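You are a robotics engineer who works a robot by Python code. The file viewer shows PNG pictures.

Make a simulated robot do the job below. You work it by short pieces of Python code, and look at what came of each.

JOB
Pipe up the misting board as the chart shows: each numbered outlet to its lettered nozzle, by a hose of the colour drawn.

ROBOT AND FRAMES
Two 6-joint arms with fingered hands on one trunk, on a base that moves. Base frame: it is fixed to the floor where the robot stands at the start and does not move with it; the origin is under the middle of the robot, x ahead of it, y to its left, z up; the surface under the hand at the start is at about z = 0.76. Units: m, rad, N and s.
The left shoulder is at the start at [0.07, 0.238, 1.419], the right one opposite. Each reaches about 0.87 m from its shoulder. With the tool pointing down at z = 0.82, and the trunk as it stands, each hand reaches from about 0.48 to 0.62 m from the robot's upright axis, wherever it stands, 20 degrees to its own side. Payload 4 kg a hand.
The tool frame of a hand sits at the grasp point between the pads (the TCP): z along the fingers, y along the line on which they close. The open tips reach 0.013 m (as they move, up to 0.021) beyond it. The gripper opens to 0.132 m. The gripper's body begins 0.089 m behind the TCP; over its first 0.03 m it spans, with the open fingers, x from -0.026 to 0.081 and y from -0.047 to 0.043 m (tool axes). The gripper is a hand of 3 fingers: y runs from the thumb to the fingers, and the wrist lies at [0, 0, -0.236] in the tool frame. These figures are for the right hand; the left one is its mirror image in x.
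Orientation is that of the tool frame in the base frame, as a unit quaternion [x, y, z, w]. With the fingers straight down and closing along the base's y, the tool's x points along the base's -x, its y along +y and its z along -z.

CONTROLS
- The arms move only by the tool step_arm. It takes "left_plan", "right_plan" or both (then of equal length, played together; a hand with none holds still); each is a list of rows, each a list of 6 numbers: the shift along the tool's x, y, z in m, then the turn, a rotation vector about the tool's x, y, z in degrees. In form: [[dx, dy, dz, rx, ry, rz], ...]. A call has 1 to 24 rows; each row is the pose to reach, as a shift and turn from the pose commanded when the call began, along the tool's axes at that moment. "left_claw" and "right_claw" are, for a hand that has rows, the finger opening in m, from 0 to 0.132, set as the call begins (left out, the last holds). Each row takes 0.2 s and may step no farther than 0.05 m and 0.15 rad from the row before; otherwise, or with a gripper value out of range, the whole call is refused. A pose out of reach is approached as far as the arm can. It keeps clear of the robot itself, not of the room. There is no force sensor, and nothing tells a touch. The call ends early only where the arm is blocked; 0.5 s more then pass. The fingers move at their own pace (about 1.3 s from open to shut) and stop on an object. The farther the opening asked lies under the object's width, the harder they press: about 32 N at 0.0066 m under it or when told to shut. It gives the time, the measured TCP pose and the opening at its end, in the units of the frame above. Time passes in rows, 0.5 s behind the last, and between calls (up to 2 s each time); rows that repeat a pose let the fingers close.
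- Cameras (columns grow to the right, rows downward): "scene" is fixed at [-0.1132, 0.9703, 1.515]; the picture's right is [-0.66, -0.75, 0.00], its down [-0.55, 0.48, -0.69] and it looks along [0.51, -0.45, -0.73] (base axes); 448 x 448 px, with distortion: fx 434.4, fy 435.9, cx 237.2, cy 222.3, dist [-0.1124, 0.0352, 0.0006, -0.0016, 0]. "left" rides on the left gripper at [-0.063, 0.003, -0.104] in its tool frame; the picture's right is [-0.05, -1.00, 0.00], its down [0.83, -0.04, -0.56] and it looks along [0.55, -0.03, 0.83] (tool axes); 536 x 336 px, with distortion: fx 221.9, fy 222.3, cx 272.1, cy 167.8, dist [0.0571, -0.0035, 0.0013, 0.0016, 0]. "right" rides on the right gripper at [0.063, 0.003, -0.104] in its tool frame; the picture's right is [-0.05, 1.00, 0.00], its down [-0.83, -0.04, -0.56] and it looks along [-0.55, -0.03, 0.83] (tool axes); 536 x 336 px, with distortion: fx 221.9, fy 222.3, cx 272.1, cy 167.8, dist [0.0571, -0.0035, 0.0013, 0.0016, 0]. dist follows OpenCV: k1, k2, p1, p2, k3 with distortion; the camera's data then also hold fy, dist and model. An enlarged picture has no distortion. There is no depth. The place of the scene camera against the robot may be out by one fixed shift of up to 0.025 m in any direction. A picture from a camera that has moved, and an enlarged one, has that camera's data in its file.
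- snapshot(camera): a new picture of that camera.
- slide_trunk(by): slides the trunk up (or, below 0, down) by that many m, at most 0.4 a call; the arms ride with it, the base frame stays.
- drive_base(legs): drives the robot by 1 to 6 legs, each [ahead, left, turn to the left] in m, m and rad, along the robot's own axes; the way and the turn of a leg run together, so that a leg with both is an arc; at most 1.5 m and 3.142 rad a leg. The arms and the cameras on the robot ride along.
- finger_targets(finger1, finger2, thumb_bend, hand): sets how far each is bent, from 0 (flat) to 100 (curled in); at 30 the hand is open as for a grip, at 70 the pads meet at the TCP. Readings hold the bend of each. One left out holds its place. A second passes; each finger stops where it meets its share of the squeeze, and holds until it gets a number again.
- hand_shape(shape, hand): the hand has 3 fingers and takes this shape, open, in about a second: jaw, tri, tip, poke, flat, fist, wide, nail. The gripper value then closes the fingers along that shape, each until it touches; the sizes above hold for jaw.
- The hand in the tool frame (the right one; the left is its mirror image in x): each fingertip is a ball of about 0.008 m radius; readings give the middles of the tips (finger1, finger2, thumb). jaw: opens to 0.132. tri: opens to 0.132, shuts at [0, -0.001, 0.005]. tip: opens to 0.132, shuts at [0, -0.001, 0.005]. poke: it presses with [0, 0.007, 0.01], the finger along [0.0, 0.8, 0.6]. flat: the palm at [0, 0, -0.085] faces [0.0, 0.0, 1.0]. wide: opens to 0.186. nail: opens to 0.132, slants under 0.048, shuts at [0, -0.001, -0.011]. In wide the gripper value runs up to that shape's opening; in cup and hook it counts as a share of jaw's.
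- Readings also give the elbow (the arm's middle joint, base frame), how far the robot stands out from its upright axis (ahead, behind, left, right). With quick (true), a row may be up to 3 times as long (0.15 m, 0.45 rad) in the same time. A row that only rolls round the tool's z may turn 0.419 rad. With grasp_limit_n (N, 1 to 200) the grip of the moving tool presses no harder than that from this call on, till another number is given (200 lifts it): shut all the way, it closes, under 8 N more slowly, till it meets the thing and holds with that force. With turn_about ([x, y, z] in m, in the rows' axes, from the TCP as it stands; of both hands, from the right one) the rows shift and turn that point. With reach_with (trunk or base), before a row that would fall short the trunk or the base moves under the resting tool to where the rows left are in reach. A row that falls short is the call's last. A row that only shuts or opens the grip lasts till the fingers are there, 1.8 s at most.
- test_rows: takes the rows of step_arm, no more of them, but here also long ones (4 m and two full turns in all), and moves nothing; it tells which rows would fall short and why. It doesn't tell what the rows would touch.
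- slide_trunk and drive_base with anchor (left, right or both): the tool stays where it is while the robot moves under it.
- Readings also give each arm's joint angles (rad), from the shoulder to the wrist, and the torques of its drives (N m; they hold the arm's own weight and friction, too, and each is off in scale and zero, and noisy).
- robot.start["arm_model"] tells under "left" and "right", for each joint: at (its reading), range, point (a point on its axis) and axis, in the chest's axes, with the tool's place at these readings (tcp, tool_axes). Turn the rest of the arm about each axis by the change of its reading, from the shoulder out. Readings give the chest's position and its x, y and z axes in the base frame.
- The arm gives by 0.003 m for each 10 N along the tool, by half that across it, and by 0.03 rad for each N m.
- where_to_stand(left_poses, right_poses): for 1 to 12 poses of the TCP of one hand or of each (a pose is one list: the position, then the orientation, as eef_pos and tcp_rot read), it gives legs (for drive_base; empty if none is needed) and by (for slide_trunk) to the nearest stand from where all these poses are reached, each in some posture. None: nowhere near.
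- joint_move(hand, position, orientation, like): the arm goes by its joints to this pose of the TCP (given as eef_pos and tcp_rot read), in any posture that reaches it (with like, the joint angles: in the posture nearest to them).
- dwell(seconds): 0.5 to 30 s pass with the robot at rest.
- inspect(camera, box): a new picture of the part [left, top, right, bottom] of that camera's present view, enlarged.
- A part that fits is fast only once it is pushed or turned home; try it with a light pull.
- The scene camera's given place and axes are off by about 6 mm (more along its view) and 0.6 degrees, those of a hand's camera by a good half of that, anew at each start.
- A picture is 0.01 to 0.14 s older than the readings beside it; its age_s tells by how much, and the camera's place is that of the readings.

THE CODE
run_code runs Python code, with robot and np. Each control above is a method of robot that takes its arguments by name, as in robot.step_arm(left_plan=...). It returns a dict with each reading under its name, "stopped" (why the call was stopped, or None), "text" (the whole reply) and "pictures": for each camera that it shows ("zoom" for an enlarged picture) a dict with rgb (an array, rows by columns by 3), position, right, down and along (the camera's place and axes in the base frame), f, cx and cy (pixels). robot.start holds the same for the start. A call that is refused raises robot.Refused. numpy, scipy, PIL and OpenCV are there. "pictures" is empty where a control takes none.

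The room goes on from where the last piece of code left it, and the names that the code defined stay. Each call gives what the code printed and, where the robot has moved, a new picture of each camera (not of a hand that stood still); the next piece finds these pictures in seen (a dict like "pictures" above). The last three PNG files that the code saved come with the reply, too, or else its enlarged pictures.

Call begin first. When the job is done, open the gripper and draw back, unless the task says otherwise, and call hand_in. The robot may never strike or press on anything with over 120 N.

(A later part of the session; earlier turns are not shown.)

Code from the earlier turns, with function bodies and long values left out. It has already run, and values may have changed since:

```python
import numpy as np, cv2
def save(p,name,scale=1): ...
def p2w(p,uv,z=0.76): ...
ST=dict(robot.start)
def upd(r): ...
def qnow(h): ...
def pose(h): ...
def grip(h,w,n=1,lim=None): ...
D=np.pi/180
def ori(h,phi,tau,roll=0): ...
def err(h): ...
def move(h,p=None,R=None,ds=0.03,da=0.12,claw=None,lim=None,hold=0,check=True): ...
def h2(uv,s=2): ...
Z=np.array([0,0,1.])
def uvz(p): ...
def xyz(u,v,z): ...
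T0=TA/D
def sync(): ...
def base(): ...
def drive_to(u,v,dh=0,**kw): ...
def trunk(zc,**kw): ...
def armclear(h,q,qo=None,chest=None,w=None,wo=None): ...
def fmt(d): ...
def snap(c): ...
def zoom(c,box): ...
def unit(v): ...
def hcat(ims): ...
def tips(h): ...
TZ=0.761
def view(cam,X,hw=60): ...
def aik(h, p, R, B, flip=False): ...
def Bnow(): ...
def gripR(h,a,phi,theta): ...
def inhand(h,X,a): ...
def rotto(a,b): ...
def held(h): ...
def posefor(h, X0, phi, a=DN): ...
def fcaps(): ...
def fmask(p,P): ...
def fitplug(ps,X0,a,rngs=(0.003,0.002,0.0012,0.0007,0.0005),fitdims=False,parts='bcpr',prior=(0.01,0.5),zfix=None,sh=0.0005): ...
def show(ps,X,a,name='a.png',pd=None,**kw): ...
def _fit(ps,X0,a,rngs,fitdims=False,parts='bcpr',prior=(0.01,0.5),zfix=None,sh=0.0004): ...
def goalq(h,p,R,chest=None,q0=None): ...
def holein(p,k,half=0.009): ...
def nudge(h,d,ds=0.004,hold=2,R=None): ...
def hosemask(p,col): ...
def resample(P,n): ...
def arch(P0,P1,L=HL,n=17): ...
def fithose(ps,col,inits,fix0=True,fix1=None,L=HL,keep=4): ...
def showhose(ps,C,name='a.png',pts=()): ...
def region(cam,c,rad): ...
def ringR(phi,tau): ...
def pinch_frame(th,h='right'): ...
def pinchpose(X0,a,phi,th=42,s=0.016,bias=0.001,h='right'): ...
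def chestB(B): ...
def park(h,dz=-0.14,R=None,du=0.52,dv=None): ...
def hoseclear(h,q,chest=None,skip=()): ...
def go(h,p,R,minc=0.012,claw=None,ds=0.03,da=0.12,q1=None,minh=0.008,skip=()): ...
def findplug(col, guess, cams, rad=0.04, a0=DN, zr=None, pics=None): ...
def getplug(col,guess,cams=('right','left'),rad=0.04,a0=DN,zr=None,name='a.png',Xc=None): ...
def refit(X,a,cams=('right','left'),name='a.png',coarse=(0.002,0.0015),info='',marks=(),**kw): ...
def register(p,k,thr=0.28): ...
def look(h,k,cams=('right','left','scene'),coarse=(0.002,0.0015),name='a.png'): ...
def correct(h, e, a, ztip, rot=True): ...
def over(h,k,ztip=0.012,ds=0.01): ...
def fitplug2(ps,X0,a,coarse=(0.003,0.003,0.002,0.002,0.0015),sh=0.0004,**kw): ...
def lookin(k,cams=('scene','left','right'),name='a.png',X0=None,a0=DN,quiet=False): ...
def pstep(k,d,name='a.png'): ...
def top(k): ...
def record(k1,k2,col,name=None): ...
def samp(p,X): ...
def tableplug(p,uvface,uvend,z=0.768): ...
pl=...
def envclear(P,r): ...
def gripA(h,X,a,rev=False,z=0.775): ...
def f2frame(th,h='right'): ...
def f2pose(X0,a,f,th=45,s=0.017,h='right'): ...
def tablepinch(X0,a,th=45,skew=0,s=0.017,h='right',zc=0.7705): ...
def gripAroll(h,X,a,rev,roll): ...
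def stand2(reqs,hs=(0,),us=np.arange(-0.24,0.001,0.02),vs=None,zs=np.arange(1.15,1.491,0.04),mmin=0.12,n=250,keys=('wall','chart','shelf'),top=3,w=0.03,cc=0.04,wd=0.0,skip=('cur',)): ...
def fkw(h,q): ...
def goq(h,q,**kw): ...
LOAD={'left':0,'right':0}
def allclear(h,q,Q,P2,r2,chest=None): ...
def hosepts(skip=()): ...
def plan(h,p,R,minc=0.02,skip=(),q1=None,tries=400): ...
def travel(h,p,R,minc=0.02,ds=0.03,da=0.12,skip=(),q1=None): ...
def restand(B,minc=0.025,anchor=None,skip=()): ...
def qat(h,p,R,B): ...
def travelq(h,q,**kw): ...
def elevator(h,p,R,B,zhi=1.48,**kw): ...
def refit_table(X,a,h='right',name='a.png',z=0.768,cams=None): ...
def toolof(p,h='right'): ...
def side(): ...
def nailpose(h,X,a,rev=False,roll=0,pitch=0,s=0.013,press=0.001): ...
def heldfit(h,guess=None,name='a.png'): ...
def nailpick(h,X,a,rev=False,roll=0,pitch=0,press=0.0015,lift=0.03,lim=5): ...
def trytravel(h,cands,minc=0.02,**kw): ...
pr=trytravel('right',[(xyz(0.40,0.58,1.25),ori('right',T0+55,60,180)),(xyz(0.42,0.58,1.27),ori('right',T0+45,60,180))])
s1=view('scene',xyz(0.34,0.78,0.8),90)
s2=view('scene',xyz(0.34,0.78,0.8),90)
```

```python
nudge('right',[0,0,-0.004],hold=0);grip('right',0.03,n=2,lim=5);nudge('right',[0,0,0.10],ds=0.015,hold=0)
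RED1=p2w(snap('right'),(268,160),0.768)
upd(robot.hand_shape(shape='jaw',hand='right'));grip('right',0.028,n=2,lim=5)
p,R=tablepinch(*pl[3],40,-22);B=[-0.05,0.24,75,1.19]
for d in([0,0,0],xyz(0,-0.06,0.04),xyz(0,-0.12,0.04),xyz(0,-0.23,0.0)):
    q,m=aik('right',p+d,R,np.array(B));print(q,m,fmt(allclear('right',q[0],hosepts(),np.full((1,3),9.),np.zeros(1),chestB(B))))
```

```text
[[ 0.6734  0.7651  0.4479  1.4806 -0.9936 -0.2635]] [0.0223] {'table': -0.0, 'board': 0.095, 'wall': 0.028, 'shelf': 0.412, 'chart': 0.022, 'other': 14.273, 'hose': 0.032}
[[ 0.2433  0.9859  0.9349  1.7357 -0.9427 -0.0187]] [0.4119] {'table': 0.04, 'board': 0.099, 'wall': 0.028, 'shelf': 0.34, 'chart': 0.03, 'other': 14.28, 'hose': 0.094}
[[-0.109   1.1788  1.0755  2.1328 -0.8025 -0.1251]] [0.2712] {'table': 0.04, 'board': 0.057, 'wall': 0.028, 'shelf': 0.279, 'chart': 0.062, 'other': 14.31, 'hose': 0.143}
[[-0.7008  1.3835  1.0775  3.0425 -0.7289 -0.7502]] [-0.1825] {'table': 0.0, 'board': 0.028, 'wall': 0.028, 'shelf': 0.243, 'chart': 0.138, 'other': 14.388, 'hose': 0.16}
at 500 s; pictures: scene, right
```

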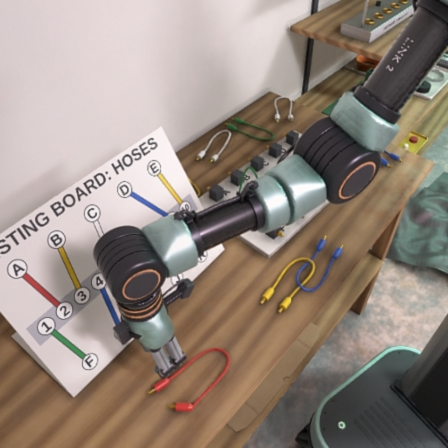

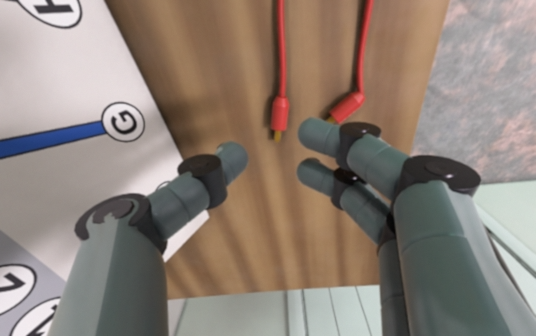

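```python
p,R=tablepinch(*pl[3],40,-25);B=[-0.052,0.255,75,1.19]
go('right',xyz(0.36,0.76,1.05),ori('right',T0+85,30,180))
restand([-0.075,0.26,75,1.48])
q=qat('right',p+xyz(0,-0.12,0.04),R,B);travelq('right',q);restand(B,minc=0.012)
print(fmt(armclear('right',qnow('right'))),uvz(pose('right')[0]))
move('right',p+xyz(0,-0.04,0.035),R,ds=0.012,hold=1);print(fmt(armclear('right',qnow('right'))))
X,a=refit_table(*pl[3])
```

```text
trunk [-0.1259, 0.3495, 1.4794] None
base [-0.0745  0.2643 74.7216] None
base [-0.053   0.2566 74.8935] None
trunk [-0.0886, 0.2445, 1.1911] None
{'table': 0.041, 'board': 0.051, 'wall': 0.041, 'shelf': 0.273, 'chart': 0.061, 'other': 0.538} [0.6995 0.5684 0.818 ]
{'table': 0.035, 'board': 0.102, 'wall': 0.036, 'shelf': 0.353, 'chart': 0.027, 'other': 0.511}
plug [0.6966 0.7074 0.7687] az 113.5 -0.0 ([(32, 52)], [])
at 521 s; pictures: scene, right, left, a.png
```

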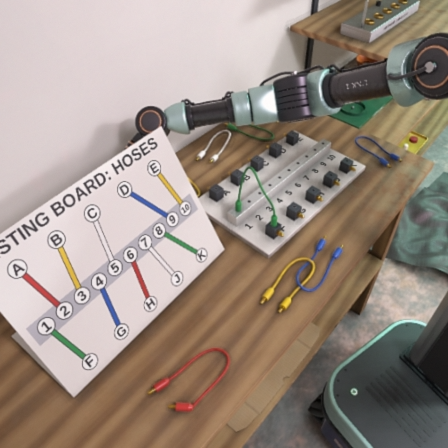

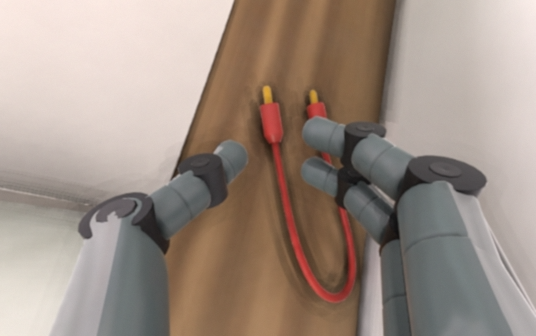

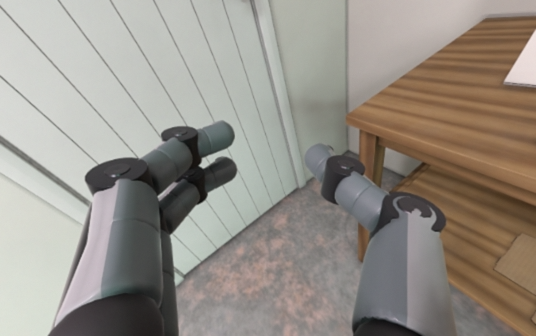

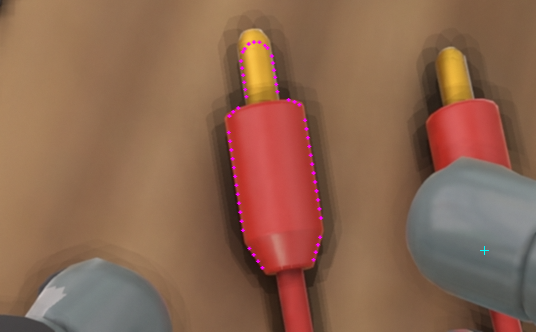

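```python
p,R=tablepinch(X,a,40,-25,s=0.0125,zc=0.771)
print(aik('right',p,R,Bnow()))
move('right',p+[0,0,0.018],R,ds=0.01);move('right',p,R,ds=0.005,hold=2);print(err('right')[0]*1000,tips('right')[:,2])
z1=zoom('right',[190,90,350,220])
grip('right',0.0,n=2,lim=4);print(ST['right_fingertips'],tips('right')[:,2])
z2=zoom('right',[190,90,350,220])
move('right',p+xyz(0,-0.12,0.002),R,ds=0.015);print(ST['right_fingertips'])
z3=zoom('right',[190,90,350,220]);save(hcat([z1['rgb'],z2['rgb'],z3['rgb']]),'a.png')
```

```text
(array([[ 0.452 ,  0.8025,  0.7398,  1.4992, -0.873 , -0.008 ]]), array([0.2558]))
[-0.3157  0.5815  3.7219] [0.7938 0.7776 0.7721]
[[0.0116, 0.0062, 0.0053], [-0.0121, 0.0119, 0.0042], [0.0005, -0.0144, 0.0037]] [0.7862 0.7722 0.7728]
[[0.0113, 0.0054, 0.004], [-0.0121, 0.0119, 0.0042], [-0.0001, -0.0113, 0.0042]]
at 528 s; pictures: scene, right, a.png
```

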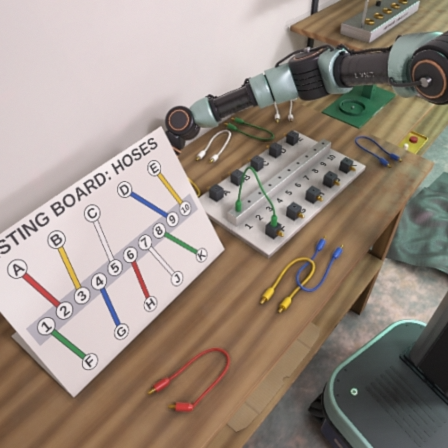

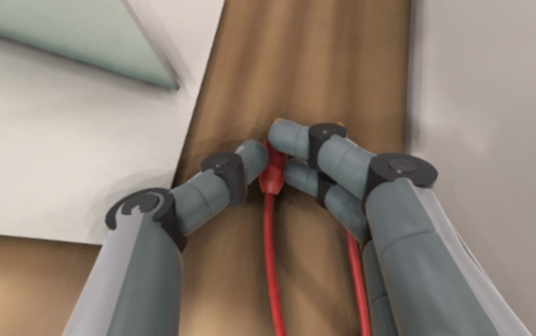

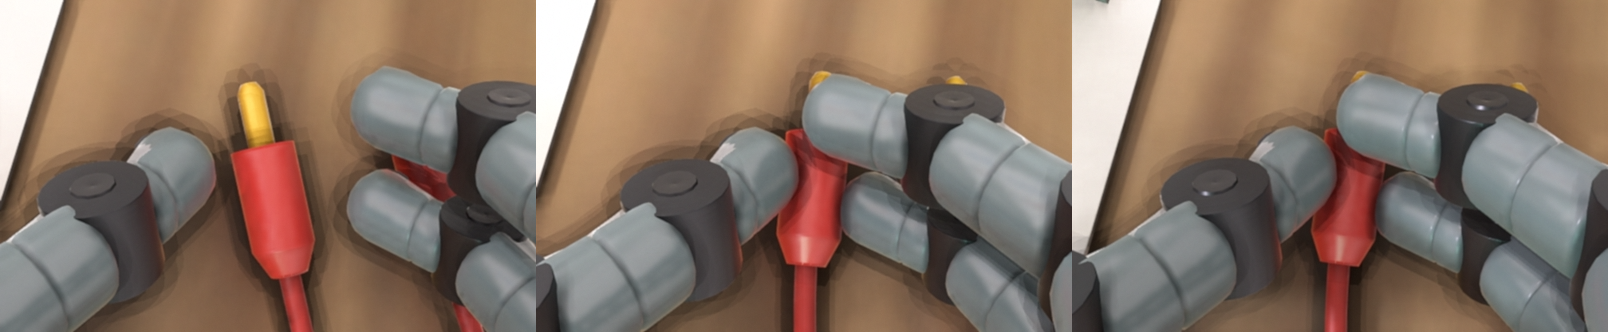

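```python
import inspect as _I
print(base(), Bnow())
```

```text
(np.float64(-0.05300762581513307), np.float64(0.25664008183727427), 75.00806341202168) [-0.053   0.2566 75.0081  1.1917]
at 528 s; pictures: none, as the robot has not moved
```

```python
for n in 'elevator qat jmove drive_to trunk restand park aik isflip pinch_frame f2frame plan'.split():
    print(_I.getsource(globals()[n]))
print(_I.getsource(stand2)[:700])
ps=[snap(c) for c in('scene','right')]
save(ps[0],'a.png',2);save(ps[1],'b.png',2)
print(uvz(pose('right')[0]),ST['right_width'],qnow('right'))
```

```text
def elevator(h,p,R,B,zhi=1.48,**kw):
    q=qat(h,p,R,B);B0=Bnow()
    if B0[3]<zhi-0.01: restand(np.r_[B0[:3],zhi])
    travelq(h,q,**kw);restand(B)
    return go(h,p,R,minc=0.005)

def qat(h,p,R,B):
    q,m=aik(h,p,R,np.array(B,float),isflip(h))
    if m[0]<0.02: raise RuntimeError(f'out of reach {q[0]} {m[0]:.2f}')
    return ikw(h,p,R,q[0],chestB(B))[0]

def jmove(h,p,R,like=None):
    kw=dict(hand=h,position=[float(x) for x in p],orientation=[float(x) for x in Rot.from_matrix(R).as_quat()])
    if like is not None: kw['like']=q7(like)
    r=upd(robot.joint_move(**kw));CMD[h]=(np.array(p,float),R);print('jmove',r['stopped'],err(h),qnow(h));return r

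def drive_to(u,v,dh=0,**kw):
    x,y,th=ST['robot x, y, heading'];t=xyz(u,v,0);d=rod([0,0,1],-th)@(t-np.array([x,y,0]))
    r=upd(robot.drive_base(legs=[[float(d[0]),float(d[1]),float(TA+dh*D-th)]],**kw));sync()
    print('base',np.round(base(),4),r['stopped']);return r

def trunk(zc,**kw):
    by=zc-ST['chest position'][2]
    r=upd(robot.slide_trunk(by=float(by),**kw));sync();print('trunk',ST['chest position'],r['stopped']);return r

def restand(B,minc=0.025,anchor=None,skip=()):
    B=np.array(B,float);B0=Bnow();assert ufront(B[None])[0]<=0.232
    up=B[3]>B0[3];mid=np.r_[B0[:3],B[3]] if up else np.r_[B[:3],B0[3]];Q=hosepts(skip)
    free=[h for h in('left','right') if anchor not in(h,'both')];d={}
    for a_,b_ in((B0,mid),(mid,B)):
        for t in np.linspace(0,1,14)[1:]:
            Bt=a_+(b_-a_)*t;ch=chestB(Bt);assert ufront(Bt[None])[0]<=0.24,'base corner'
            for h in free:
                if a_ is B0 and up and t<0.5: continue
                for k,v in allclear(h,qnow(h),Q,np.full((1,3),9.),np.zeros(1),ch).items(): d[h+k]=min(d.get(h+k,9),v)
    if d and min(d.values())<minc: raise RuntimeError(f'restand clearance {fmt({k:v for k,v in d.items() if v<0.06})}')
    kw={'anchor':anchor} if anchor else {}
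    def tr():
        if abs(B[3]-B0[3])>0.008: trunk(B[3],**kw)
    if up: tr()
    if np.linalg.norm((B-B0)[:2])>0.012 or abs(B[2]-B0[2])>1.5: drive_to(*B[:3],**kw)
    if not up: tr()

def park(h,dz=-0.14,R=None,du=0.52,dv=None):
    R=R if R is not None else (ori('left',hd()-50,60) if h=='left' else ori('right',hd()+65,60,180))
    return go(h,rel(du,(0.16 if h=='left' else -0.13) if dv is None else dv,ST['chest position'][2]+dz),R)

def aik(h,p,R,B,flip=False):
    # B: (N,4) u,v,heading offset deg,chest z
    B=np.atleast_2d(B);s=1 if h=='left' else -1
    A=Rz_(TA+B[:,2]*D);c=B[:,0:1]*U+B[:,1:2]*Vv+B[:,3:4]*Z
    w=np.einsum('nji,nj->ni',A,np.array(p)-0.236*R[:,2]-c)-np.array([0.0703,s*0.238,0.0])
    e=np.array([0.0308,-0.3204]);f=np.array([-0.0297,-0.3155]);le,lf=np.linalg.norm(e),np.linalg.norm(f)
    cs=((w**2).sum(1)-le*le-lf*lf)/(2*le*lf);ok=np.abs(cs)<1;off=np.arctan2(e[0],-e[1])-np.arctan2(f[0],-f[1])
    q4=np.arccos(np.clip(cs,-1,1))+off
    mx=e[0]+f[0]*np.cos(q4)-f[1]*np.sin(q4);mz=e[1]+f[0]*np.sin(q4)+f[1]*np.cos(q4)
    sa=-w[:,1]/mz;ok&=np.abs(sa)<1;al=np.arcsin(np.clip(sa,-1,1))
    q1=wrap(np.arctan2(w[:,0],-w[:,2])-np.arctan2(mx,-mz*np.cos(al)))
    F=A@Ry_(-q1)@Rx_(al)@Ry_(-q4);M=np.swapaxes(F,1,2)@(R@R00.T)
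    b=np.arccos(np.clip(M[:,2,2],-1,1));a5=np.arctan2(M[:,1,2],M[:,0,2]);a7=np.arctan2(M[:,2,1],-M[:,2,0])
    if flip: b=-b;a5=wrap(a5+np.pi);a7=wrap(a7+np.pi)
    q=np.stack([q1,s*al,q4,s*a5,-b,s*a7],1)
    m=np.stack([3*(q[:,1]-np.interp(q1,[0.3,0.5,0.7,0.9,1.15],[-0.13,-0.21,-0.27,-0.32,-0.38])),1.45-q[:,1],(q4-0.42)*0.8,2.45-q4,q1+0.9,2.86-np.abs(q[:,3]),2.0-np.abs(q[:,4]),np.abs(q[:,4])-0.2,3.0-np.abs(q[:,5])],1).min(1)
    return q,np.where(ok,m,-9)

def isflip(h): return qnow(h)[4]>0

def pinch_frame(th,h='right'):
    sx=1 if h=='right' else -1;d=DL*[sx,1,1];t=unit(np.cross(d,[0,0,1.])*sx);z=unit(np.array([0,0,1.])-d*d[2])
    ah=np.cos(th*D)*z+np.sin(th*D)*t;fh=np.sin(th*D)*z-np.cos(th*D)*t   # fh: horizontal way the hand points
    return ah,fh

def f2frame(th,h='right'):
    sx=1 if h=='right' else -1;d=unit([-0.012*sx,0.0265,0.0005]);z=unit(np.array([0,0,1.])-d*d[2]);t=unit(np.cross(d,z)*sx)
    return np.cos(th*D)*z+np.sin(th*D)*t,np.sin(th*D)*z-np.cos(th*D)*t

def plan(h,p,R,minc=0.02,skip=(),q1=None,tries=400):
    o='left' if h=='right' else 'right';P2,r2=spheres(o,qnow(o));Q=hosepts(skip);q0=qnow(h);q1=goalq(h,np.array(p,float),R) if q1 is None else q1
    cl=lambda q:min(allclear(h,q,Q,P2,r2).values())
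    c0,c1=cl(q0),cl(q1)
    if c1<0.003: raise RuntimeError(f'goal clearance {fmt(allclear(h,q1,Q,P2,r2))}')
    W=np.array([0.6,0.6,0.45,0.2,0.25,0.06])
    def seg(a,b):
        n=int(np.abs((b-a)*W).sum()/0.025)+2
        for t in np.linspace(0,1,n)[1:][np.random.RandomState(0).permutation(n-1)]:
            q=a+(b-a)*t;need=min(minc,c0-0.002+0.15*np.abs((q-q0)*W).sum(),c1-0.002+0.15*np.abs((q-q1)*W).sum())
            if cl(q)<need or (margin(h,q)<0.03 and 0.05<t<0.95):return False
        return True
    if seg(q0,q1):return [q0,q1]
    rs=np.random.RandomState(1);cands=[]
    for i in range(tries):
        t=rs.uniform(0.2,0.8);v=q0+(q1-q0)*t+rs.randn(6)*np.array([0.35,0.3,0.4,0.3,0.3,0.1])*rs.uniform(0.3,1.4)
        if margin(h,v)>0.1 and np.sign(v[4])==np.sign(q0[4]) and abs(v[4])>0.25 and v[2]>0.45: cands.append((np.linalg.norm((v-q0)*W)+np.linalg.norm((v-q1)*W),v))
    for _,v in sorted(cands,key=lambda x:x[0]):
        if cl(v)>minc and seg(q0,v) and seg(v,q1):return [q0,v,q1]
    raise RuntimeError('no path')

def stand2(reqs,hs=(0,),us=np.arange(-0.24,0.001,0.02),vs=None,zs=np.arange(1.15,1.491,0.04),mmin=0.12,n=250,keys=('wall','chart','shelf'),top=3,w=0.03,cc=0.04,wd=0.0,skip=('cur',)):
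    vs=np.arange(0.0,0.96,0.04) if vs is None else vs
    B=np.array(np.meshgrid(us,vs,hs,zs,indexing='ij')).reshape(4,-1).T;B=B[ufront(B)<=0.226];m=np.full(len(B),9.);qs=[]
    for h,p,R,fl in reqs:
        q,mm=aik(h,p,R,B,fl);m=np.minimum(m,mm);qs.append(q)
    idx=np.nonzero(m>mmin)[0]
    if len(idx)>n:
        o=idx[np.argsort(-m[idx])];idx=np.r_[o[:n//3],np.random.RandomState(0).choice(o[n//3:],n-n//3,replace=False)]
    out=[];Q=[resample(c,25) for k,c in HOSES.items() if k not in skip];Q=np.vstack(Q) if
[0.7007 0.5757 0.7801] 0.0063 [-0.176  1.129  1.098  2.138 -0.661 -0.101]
at 528 s; pictures: a.png, b.png
```

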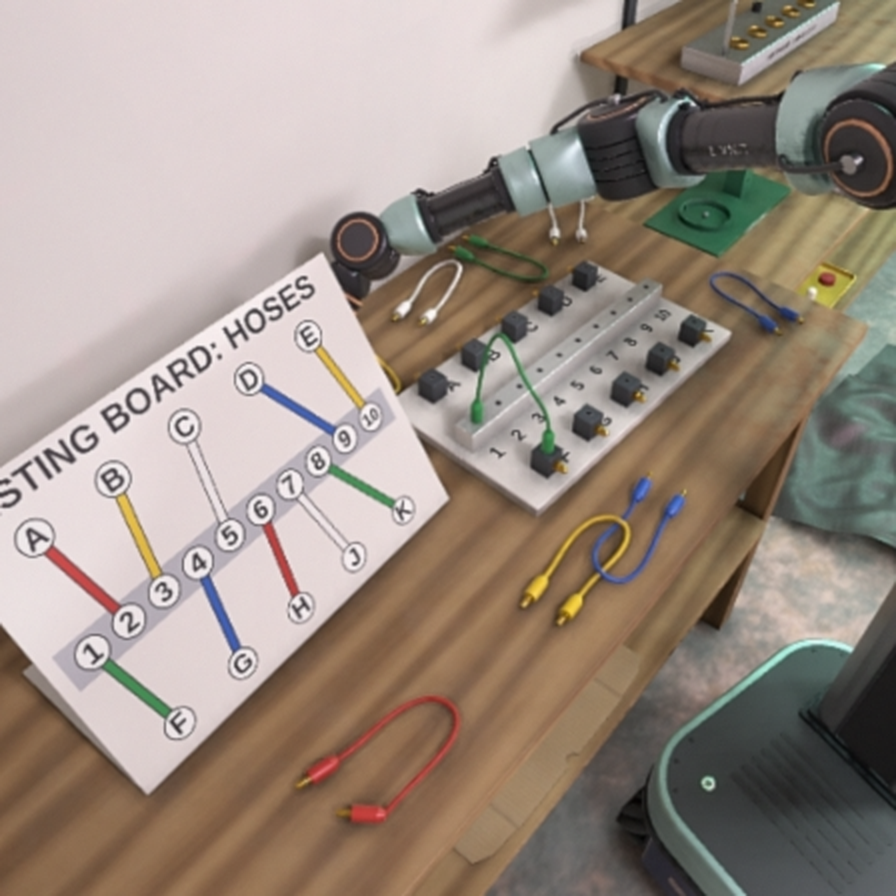

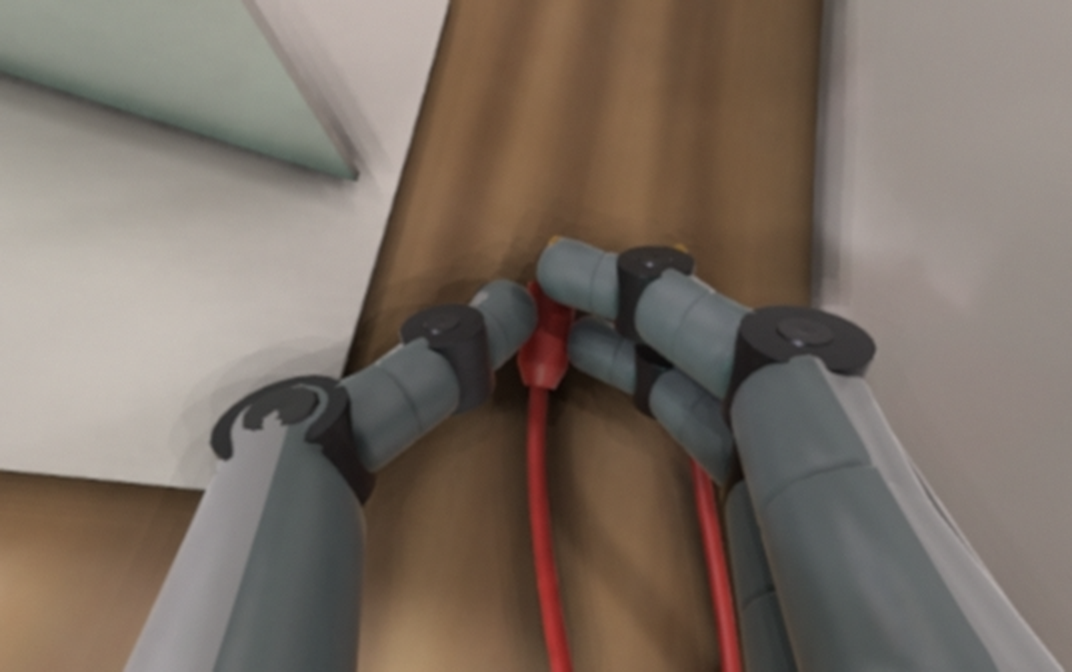

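```python
def dirv(az): return xyz(np.cos(az*D),np.sin(az*D),0)
for v in(0.59,0.55,0.51):
  for rev in(False,True):
    for fl in(False,True):
        X=xyz(0.70,v,0.768);a=dirv(98)
        p,R=nailpose('right',X,a,rev)
        o=stand2([('right',p,R,fl),('right',p+[0,0,0.06],R,fl)],hs=(30,45,60,75,90),vs=np.arange(0.0,0.5,0.04),top=1)
        print(v,rev,fl,[(np.round(x[0],2),x[1],x[2],np.round(x[3],2)) for x in o])
```

```text
0.59 False False [(array([-0.06,  0.32, 75.  ,  1.19]), 0.34, {'wall': 0.038, 'chart': -0.022, 'shelf': 0.451, 'hose': 0.029, 'arm': -0.022}, array([ 0.46,  0.9 ,  0.85,  0.78, -1.54,  0.63]))]
0.59 False True [(array([-0.06,  0.32, 75.  ,  1.19]), 0.34, {'wall': 0.038, 'chart': -0.023, 'shelf': 0.451, 'hose': 0.029, 'arm': -0.023}, array([ 0.46,  0.9 ,  0.85, -2.36,  1.54, -2.52]))]
0.59 True False [(array([-0.06,  0.32, 75.  ,  1.19]), 0.34, {'wall': 0.038, 'chart': -0.022, 'shelf': 0.451, 'hose': 0.029, 'arm': -0.022}, array([ 0.46,  0.9 ,  0.85,  0.78, -1.54, -2.52]))]
0.59 True True [(array([-0.06,  0.32, 75.  ,  1.19]), 0.34, {'wall': 0.038, 'chart': -0.023, 'shelf': 0.451, 'hose': 0.029, 'arm': -0.023}, array([ 0.46,  0.9 ,  0.85, -2.36,  1.54,  0.63]))]
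0.55 False False [(array([-0.02,  0.12, 90.  ,  1.15]), 0.25, {'wall': 0.037, 'chart': -0.002, 'shelf': 0.35, 'hose': 0.065, 'arm': -0.002}, array([ 0.53,  1.  ,  0.73,  0.81, -1.57,  0.76]))]
0.55 False True [(array([-0.02,  0.12, 90.  ,  1.15]), 0.25, {'wall': 0.037, 'chart': -0.002, 'shelf': 0.35, 'hose': 0.065, 'arm': -0.002}, array([ 0.53,  1.  ,  0.73, -2.33,  1.57, -2.39]))]
0.55 True False [(array([-0.02,  0.12, 90.  ,  1.15]), 0.25, {'wall': 0.037, 'chart': -0.002, 'shelf': 0.35, 'hose': 0.065, 'arm': -0.002}, array([ 0.53,  1.  ,  0.73,  0.81, -1.57, -2.39]))]
0.55 True True [(array([-0.02,  0.12, 90.  ,  1.15]), 0.25, {'wall': 0.037, 'chart': -0.002, 'shelf': 0.35, 'hose': 0.065, 'arm': -0.002}, array([ 0.53,  1.  ,  0.73, -2.33,  1.57,  0.76]))]
0.51 False False [(array([-0.02,  0.12, 90.  ,  1.19]), 0.25, {'wall': 0.037, 'chart': 0.029, 'shelf': 0.323, 'hose': 0.103, 'arm': 0.029}, array([ 0.26,  1.06,  0.84,  1.02, -1.45,  0.8 ]))]
0.51 False True [(array([-0.02,  0.12, 90.  ,  1.19]), 0.25, {'wall': 0.037, 'chart': 0.029, 'shelf': 0.323, 'hose': 0.103, 'arm': 0.029}, array([ 0.26,  1.06,  0.84, -2.12,  1.45, -2.34]))]
0.51 True False [(array([-0.02,  0.12, 90.  ,  1.19]), 0.25, {'wall': 0.037, 'chart': 0.029, 'shelf': 0.323, 'hose': 0.103, 'arm': 0.029}, array([ 0.26,  1.06,  0.84,  1.02, -1.45, -2.34]))]
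0.51 True True [(array([-0.02,  0.12, 90.  ,  1.19]), 0.25, {'wall': 0.037, 'chart': 0.029, 'shelf': 0.323, 'hose': 0.103, 'arm': 0.029}, array([ 0.26,  1.06,  0.84, -2.12,  1.45,  0.8 ]))]
at 528 s; pictures: none, as the robot has not moved
```

```python
sync()
B=Bnow();drive_to(B[0]-0.002,B[1]-0.05,B[2]);print(uvz(pose('right')[0]),ST['right_width'])
B=Bnow();drive_to(B[0],B[1]-0.055,B[2]);print(uvz(pose('right')[0]),ST['right_width'])
```

```text
base [-0.0548  0.2053 75.2372] None
[0.6974 0.5277 0.7815] 0.0055
base [-0.0556  0.1508 75.4664] None
[0.697  0.4718 0.7816] 0.0001
at 531 s; pictures: scene, right, left
```

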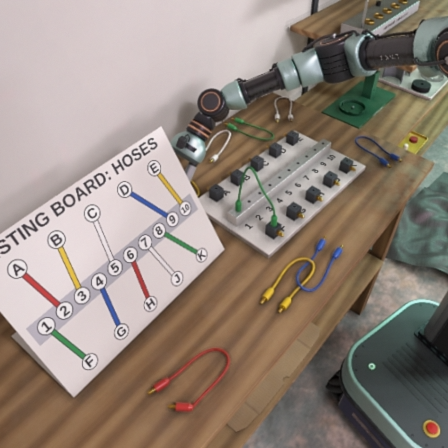

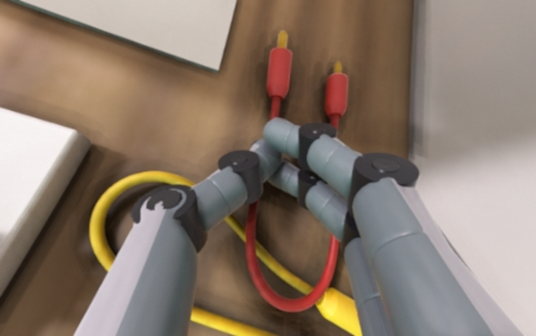

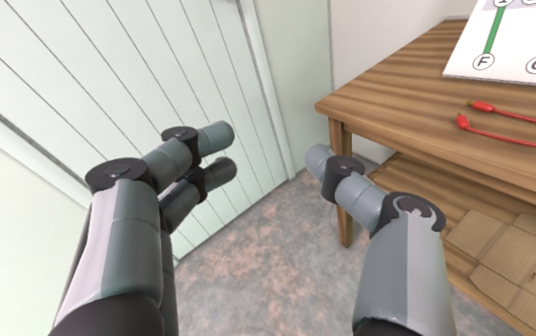

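```python
grip('right',0.03,n=3);nudge('right',[0,0,0.05],ds=0.01)
p=snap('right');save(p,'b.png',2)
```

```text
at 537 s; pictures: scene, right, b.png
```

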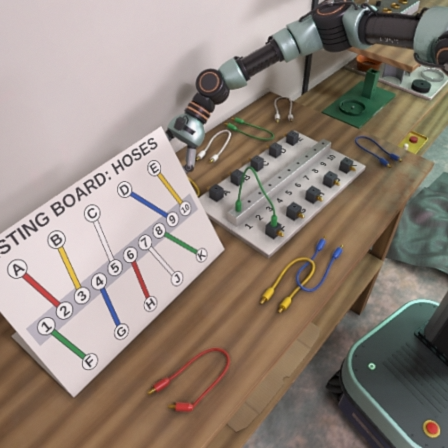

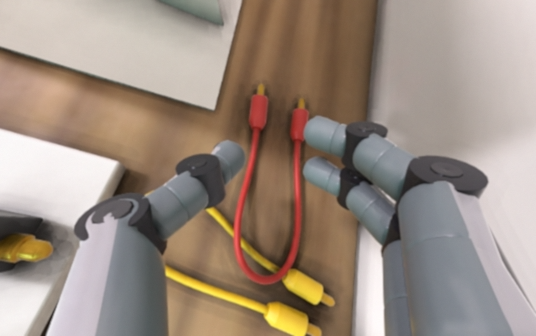

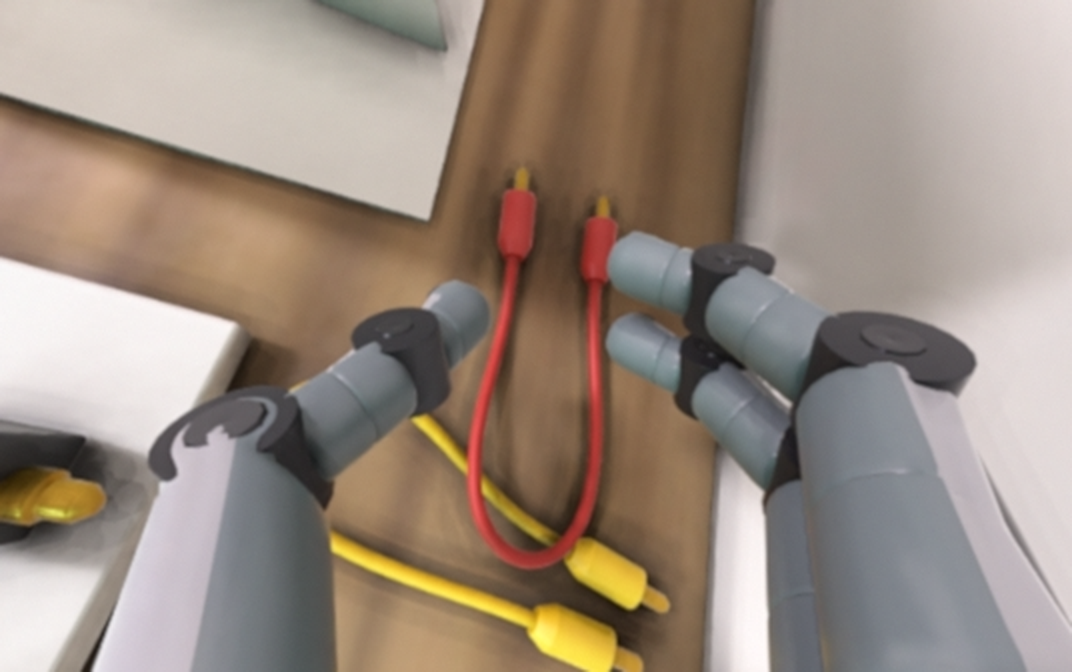

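```python
Ra=tableplug(p,h2((520,192)),h2((513,258)));Rb=tableplug(p,h2((601,218)),h2((596,280)))
Ya=tableplug(p,h2((642,594)),h2((570,552)));Yb=tableplug(p,h2((612,655)),h2((532,618)))
print('apex',uvz(p2w(p,h2((530,560)),0.768)))
for nm,(X,a) in(('Ra',Ra),('Rb',Rb)):
  for pit in(0,-6,6):
    for roll in(0,-5,5):
        pp,R=nailpose('right',X,a,False,roll,pit)
        o=stand2([('right',pp,R,False),('right',pp+[0,0,0.06],R,False)],hs=(60,75,90),vs=np.arange(0.0,0.4,0.04),top=1)
        print(nm,pit,roll,np.round(uvz(R[:,2]),2),[(np.round(x[0],2),x[1],x[2]) for x in o])
```

```text
uv [0.6886 0.5453 0.768 ] az 96.5 ([(53, 57)], [])
uv [0.7269 0.5464 0.7678] az 93.0 ([(34, 47)], [])
uv [0.7636 0.406  0.7683] az -16.5 ([(41, 57)], [])
uv [0.755  0.3858 0.7683] az -11.6 ([(28, 39)], [])
apex [0.7231 0.4087 0.768 ]
Ra 0 0 [ 0.  0. -1.] [(array([-0.02,  0.12, 90.  ,  1.15]), 0.32, {'wall': 0.049, 'chart': -0.0, 'shelf': 0.34, 'hose': 0.072, 'arm': -0.0})]
Ra 0 -5 [ 0.09  0.01 -1.  ] [(array([-0.02,  0.12, 90.  ,  1.19]), 0.34, {'wall': 0.054, 'chart': -0.006, 'shelf': 0.333, 'hose': 0.078, 'arm': -0.006})]
Ra 0 5 [-0.09 -0.01 -1.  ] [(array([-0.02,  0.16, 90.  ,  1.19]), 0.26, {'wall': 0.03, 'chart': 0.002, 'shelf': 0.364, 'hose': 0.086, 'arm': 0.002})]
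Ra -6 0 [-0.01  0.1  -0.99] [(array([-0.02,  0.12, 90.  ,  1.19]), 0.29, {'wall': 0.046, 'chart': 0.016, 'shelf': 0.327, 'hose': 0.095, 'arm': 0.016})]
Ra -6 -5 [ 0.07  0.11 -0.99] [(array([-0.02,  0.08, 90.  ,  1.15]), 0.36, {'wall': 0.054, 'chart': 0.001, 'shelf': 0.305, 'hose': 0.077, 'arm': 0.018})]
Ra -6 5 [-0.1   0.09 -0.99] [(array([-0.02,  0.12, 90.  ,  1.15]), 0.28, {'wall': 0.027, 'chart': 0.022, 'shelf': 0.335, 'hose': 0.088, 'arm': 0.022})]
Ra 6 0 [ 0.01 -0.1  -0.99] [(array([-0.02,  0.16, 90.  ,  1.19]), 0.31, {'wall': 0.052, 'chart': -0.021, 'shelf': 0.369, 'hose': 0.072, 'arm': -0.021})]
Ra 6 -5 [ 0.1  -0.09 -0.99] [(array([-0.02,  0.16, 90.  ,  1.23]), 0.35, {'wall': 0.055, 'chart': -0.031, 'shelf': 0.365, 'hose': 0.081, 'arm': -0.031})]
Ra 6 5 [-0.07 -0.11 -0.99] [(array([-0.02,  0.16, 90.  ,  1.15]), 0.21, {'wall': 0.032, 'chart': -0.007, 'shelf': 0.376, 'hose': 0.063, 'arm': -0.007})]
Rb 0 0 [ 0.  0. -1.] [(array([-0.06,  0.32, 75.  ,  1.15]), 0.3, {'wall': 0.012, 'chart': 0.008, 'shelf': 0.418, 'hose': 0.044, 'arm': 0.008})]
Rb 0 -5 [ 0.09  0.   -1.  ] [(array([-0.06,  0.28, 75.  ,  1.15]), 0.32, {'wall': 0.017, 'chart': -0.001, 'shelf': 0.406, 'hose': 0.044, 'arm': -0.001})]
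Rb 0 5 [-0.09 -0.   -1.  ] [(array([-0.02,  0.2 , 90.  ,  1.19]), 0.17, {'wall': -0.008, 'chart': 0.018, 'shelf': 0.398, 'hose': 0.083, 'arm': 0.018})]
Rb -6 0 [-0.01  0.1  -0.99] [(array([-0.06,  0.28, 75.  ,  1.15]), 0.33, {'wall': 0.011, 'chart': 0.021, 'shelf': 0.401, 'hose': 0.056, 'arm': 0.021})]
Rb -6 -5 [ 0.08  0.11 -0.99] [(array([-0.02,  0.12, 90.  ,  1.15]), 0.26, {'wall': 0.017, 'chart': 0.024, 'shelf': 0.331, 'hose': 0.092, 'arm': 0.024})]
Rb -6 5 [-0.09  0.1  -0.99] [(array([-0.06,  0.32, 75.  ,  1.15]), 0.29, {'wall': -0.009, 'chart': 0.029, 'shelf': 0.418, 'hose': 0.048, 'arm': 0.029})]
Rb 6 0 [ 0.01 -0.1  -0.99] [(array([-0.02,  0.2 , 90.  ,  1.19]), 0.22, {'wall': 0.013, 'chart': 0.002, 'shelf': 0.4, 'hose': 0.076, 'arm': 0.002})]
Rb 6 -5 [ 0.09 -0.1  -0.99] [(array([-0.02,  0.16, 90.  ,  1.15]), 0.28, {'wall': 0.017, 'chart': -0.006, 'shelf': 0.374, 'hose': 0.065, 'arm': -0.006})]
Rb 6 5 [-0.08 -0.11 -0.99] [(array([-0.02,  0.2 , 90.  ,  1.15]), 0.19, {'wall': -0.007, 'chart': 0.002, 'shelf': 0.408, 'hose': 0.054, 'arm': 0.002})]
at 537 s; pictures: none, as the robot has not moved
```

```python
X,a=Ra
for pit,roll in((-8,3),(-10,3),(-10,5)):
    pp,R=nailpose('right',X,a,False,roll,pit)
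    for hs in((75.5,),(90,)):
        o=stand2([('right',pp,R,False),('right',pp+[0,0,0.06],R,False)],hs=hs,us=np.array([-0.1,-0.08,-0.056,-0.02]),vs=np.arange(0.0,0.4,0.025),top=2,cc=0.05)
        print(pit,roll,[(np.round(x[0],3),x[1],x[2],np.round(x[3],2)) for x in o])
print(Bnow(),qnow('right'),fmt(armclear('right',qnow('right'))))
```

```text
-8 3 [(array([-0.056,  0.25 , 75.5  ,  1.15 ]), 0.34, {'wall': 0.034, 'chart': 0.022, 'shelf': 0.368, 'hose': 0.067, 'arm': 0.022}, array([ 0.4 ,  0.99,  0.98,  1.02, -1.56,  0.72])), (array([-0.056,  0.25 , 75.5  ,  1.19 ]), 0.37, {'wall': 0.034, 'chart': 0.017, 'shelf': 0.373, 'hose': 0.07, 'arm': 0.017}, array([ 0.42,  0.93,  0.88,  0.96, -1.49,  0.66]))]
-8 3 [(array([-0.02,  0.1 , 90.  ,  1.15]), 0.3, {'wall': 0.034, 'chart': 0.027, 'shelf': 0.32, 'hose': 0.09, 'arm': 0.027}, array([ 0.44,  1.05,  0.79,  1.03, -1.49,  0.79])), (array([-0.02 ,  0.125, 90.   ,  1.19 ]), 0.26, {'wall': 0.034, 'chart': 0.024, 'shelf': 0.33, 'hose': 0.102, 'arm': 0.024}, array([ 0.29,  1.06,  0.81,  1.13, -1.39,  0.78]))]
-10 3 [(array([-0.056,  0.25 , 75.5  ,  1.15 ]), 0.34, {'wall': 0.033, 'chart': 0.029, 'shelf': 0.358, 'hose': 0.075, 'arm': 0.029}, array([ 0.36,  1.02,  1.  ,  1.09, -1.52,  0.72])), (array([-0.056,  0.225, 75.5  ,  1.15 ]), 0.33, {'wall': 0.033, 'chart': 0.027, 'shelf': 0.366, 'hose': 0.067, 'arm': 0.027}, array([ 0.49,  0.93,  0.91,  0.96, -1.56,  0.69]))]
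-10 3 [(array([-0.02,  0.1 , 90.  ,  1.15]), 0.28, {'wall': 0.033, 'chart': 0.033, 'shelf': 0.315, 'hose': 0.098, 'arm': 0.034}, array([ 0.38,  1.07,  0.82,  1.11, -1.45,  0.8 ])), (array([-0.02 ,  0.125, 90.   ,  1.19 ]), 0.23, {'wall': 0.033, 'chart': 0.032, 'shelf': 0.325, 'hose': 0.106, 'arm': 0.032}, array([ 0.24,  1.08,  0.84,  1.21, -1.35,  0.79]))]
-10 5 [(array([-0.056,  0.25 , 75.5  ,  1.15 ]), 0.34, {'wall': 0.026, 'chart': 0.029, 'shelf': 0.368, 'hose': 0.07, 'arm': 0.029}, array([ 0.41,  1.  ,  0.94,  1.07, -1.56,  0.68])), (array([-0.056,  0.275, 75.5  ,  1.19 ]), 0.33, {'wall': 0.026, 'chart': 0.025, 'shelf': 0.367, 'hose': 0.08, 'arm': 0.025}, array([ 0.3 ,  1.  ,  0.92,  1.13, -1.46,  0.64]))]
-10 5 [(array([-0.02,  0.1 , 90.  ,  1.15]), 0.27, {'wall': 0.025, 'chart': 0.034, 'shelf': 0.32, 'hose': 0.094, 'arm': 0.034}, array([ 0.45,  1.05,  0.75,  1.08, -1.49,  0.75])), (array([-0.02 ,  0.125, 90.   ,  1.19 ]), 0.26, {'wall': 0.025, 'chart': 0.032, 'shelf': 0.33, 'hose': 0.105, 'arm': 0.032}, array([ 0.3 ,  1.06,  0.77,  1.19, -1.39,  0.73]))]
[-0.0556  0.1508 75.4664  1.1921] [-0.412  1.374  1.234  2.491 -0.541 -0.15 ] {'table': 0.053, 'board': 0.037, 'wall': 0.046, 'shelf': 0.17, 'chart': 0.103, 'other': 0.542}
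at 537 s; pictures: none, as the robot has not moved
```

```python
pp,R=nailpose('right',X,a,False,3,-10)
B=np.array([-0.056,0.24,75.5,1.16]);p1=pp+xyz(0,-0.01,0.05)
q=qat('right',p1,R,B);print(q)
restand(np.r_[Bnow()[:3],1.32])
r=upd(robot.hand_shape(shape='nail',hand='right'));grip('right',0.024,n=3,lim=5)
travelq('right',q)
restand(B,minc=0.015)
go('right',p1,R,minc=0.01)
print(fmt(armclear('right',qnow('right'))))
```

```text
[ 0.3604  1.0765  1.0814  1.1337 -1.5895  0.7801]
trunk [-0.0746, 0.1428, 1.3189] None
base [-0.0568  0.2387 74.9508] None
trunk [-0.0882, 0.2303, 1.162] None
{'table': 0.036, 'board': 0.055, 'wall': 0.033, 'shelf': 0.353, 'chart': 0.034, 'other': 0.52}
at 550 s; pictures: scene, right, left
```

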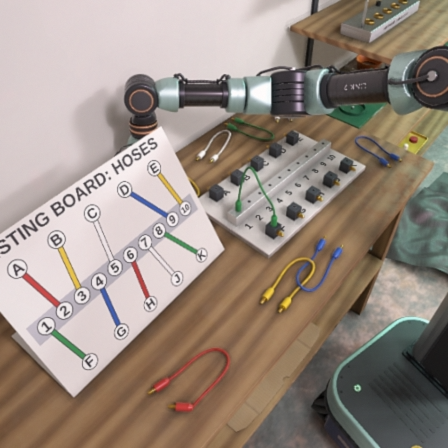

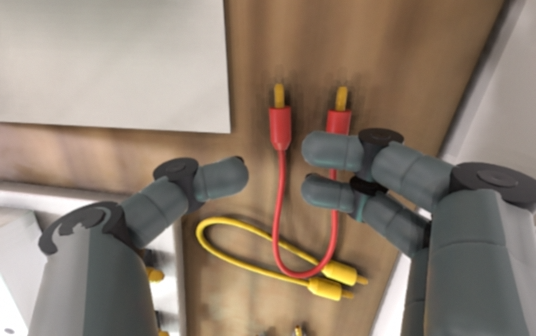

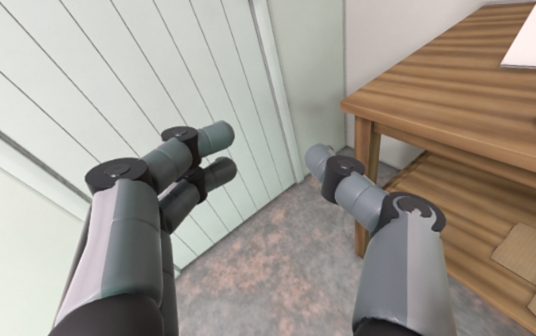

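```python
X,a=refit_table(X,a,'right',name=None)
nailpick('right',X,a,False,3,-10)
print(fmt(armclear('right',qnow('right'))))
```

```text
plug [0.689  0.5468 0.7684] az 96.9 -0.0 ([(55, 57)], [])
plug [0.6899 0.5469 0.7685] az 96.8 0.0 ([(52, 57)], [])
shift [ 1.6 -0.4  0. ] err [0.9 0.9 7.3] tip z [0.7808 0.7774 0.7801]
held mid [-8.8 -0.4 12.4] [0.99 0.06 0.09] [(15, 20)] [  4.5 -10.6   4.  -12.4  -6.  -13.1]
{'table': 0.016, 'board': 0.053, 'wall': 0.031, 'shelf': 0.369, 'chart': 0.026, 'other': 0.514}
at 557 s; pictures: scene, right, a.png
```

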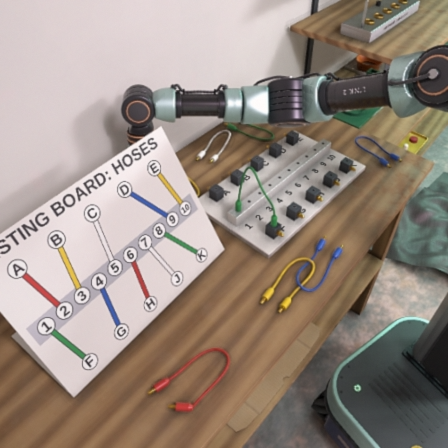

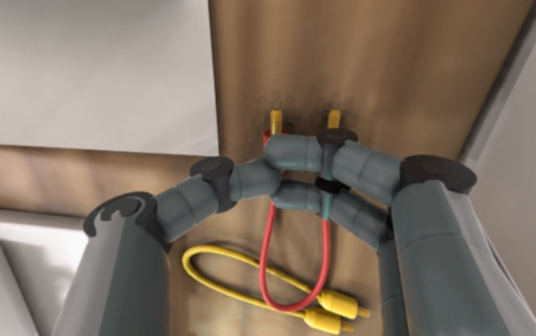

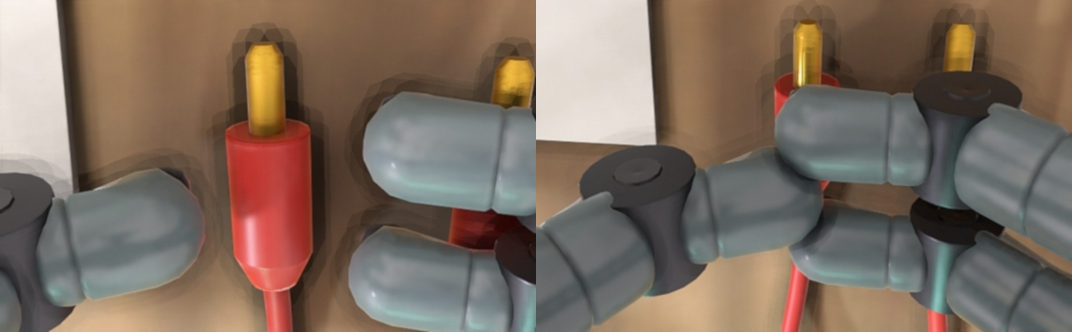

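```python
def spread(h,X,a,X2,rev=False,roll=0,pitch=0,by=0.012):
    p,R=nailpose(h,X,a,rev,roll,pitch);n=unit(np.cross(Z,a));gap=(X2-X)@n;n=n*np.sign(gap);gap=abs(gap)
    move(h,p+[0,0,0.04],R,ds=0.01,claw=0.05,hold=4)
    T=tips(h);fing=(T[:2].mean(0)-T[2])@n>0;t=T[:2].mean(0) if fing else T[2]
    d=X-0.012*a+n*gap/2-t;d[2]=0;nudge(h,d,ds=0.01,hold=1)
    T=tips(h);dz=TZ+0.0105-T[:,2].min();nudge(h,[0,0,dz],ds=0.006,hold=1);print('down err',np.round(err(h)[0]*1000,1),tips(h)[:,2])
    nudge(h,n*(gap/2-0.0148+by),ds=0.004,hold=1);nudge(h,-n*0.004,hold=0);nudge(h,[0,0,0.035],ds=0.012,hold=0)
    move(h,p+[0,0,0.03],R,ds=0.01,claw=0.024,hold=4)
grip('right',0.024,n=3)
X,a=refit_table(X,a,'right',name=None);X2,a2=Rb
spread('right',X,a,X2,False,0,-10,by=0.013)
X,a=refit_table(X,a,'right',name=None)
```

```text
plug [0.6908 0.5447 0.7685] az 94.1 -0.02 ([(27, 50)], [])
down err [-0.4  1.9  3. ] [0.7785 0.7761 0.7757]
plug [0.6897 0.5497 0.7683] az 96.0 -0.0 ([(34, 52)], [])
at 569 s; pictures: scene, right, 1211_zoom.png, 1227_zoom.png
```

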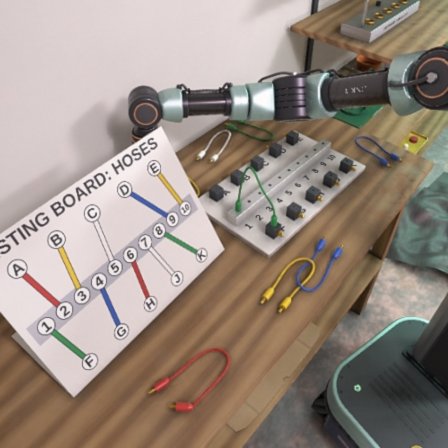

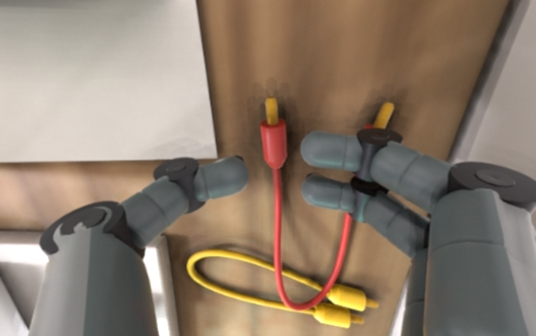

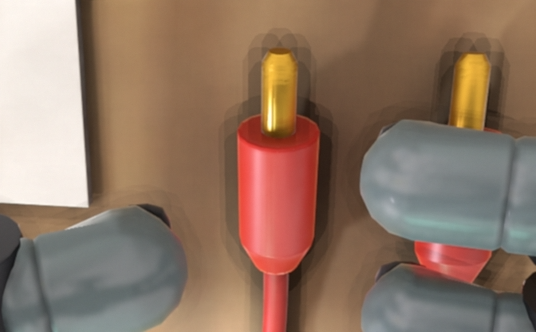

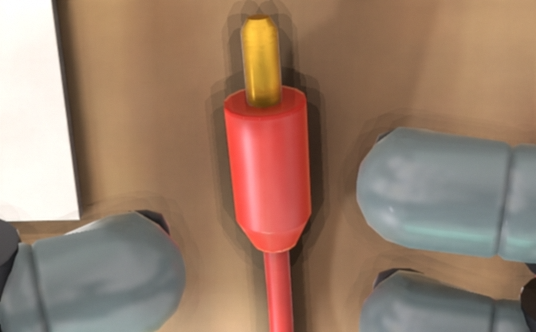

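```python
exec(_I.getsource(spread).replace('TZ+0.0105','TZ+0.016')) if False else None
def spread(h,X,a,X2,rev=False,roll=0,pitch=0,by=0.012):
    p,R=nailpose(h,X,a,rev,roll,pitch);n=unit(np.cross(Z,a));gap=(X2-X)@n;n=n*np.sign(gap);gap=abs(gap)
    move(h,p+[0,0,0.04],R,ds=0.01,claw=0.05,hold=4)
    T=tips(h);fing=(T[:2].mean(0)-T[2])@n>0;t=T[:2].mean(0) if fing else T[2]
    d=X-0.012*a+n*gap/2-t;d[2]=0;nudge(h,d,ds=0.01,hold=1)
    T=tips(h);dz=TZ+0.0145-T[:,2].min();nudge(h,[0,0,dz],ds=0.006,hold=1);print('down err',np.round(err(h)[0]*1000,1),tips(h)[:,2])
    nudge(h,n*(gap/2-0.0148+by),ds=0.004,hold=1);nudge(h,-n*0.004,hold=0);nudge(h,[0,0,0.035],ds=0.012,hold=0)
    move(h,p+[0,0,0.03],R,ds=0.01,claw=0.024,hold=4)
nailpick('right',X,a,False,1,-10)
print(fmt(armclear('right',qnow('right'))))
```

```text
plug [0.6895 0.5512 0.7681] az 95.4 0.01 ([(31, 46)], [])
shift [-0.  2.  0.] err [ 0.3  0.7 -1. ] tip z [0.772  0.7681 0.7714]
held mid [-6.4 -1.4 -1.3] [ 0.99 -0.03 -0.17] [(26, 37)] [ 11.9 -11.1  11.9 -10.2 -15.1 -12.1]
{'table': 0.015, 'board': 0.057, 'wall': 0.04, 'shelf': 0.368, 'chart': 0.019, 'other': 0.513}
at 576 s; pictures: scene, right, a.png
```

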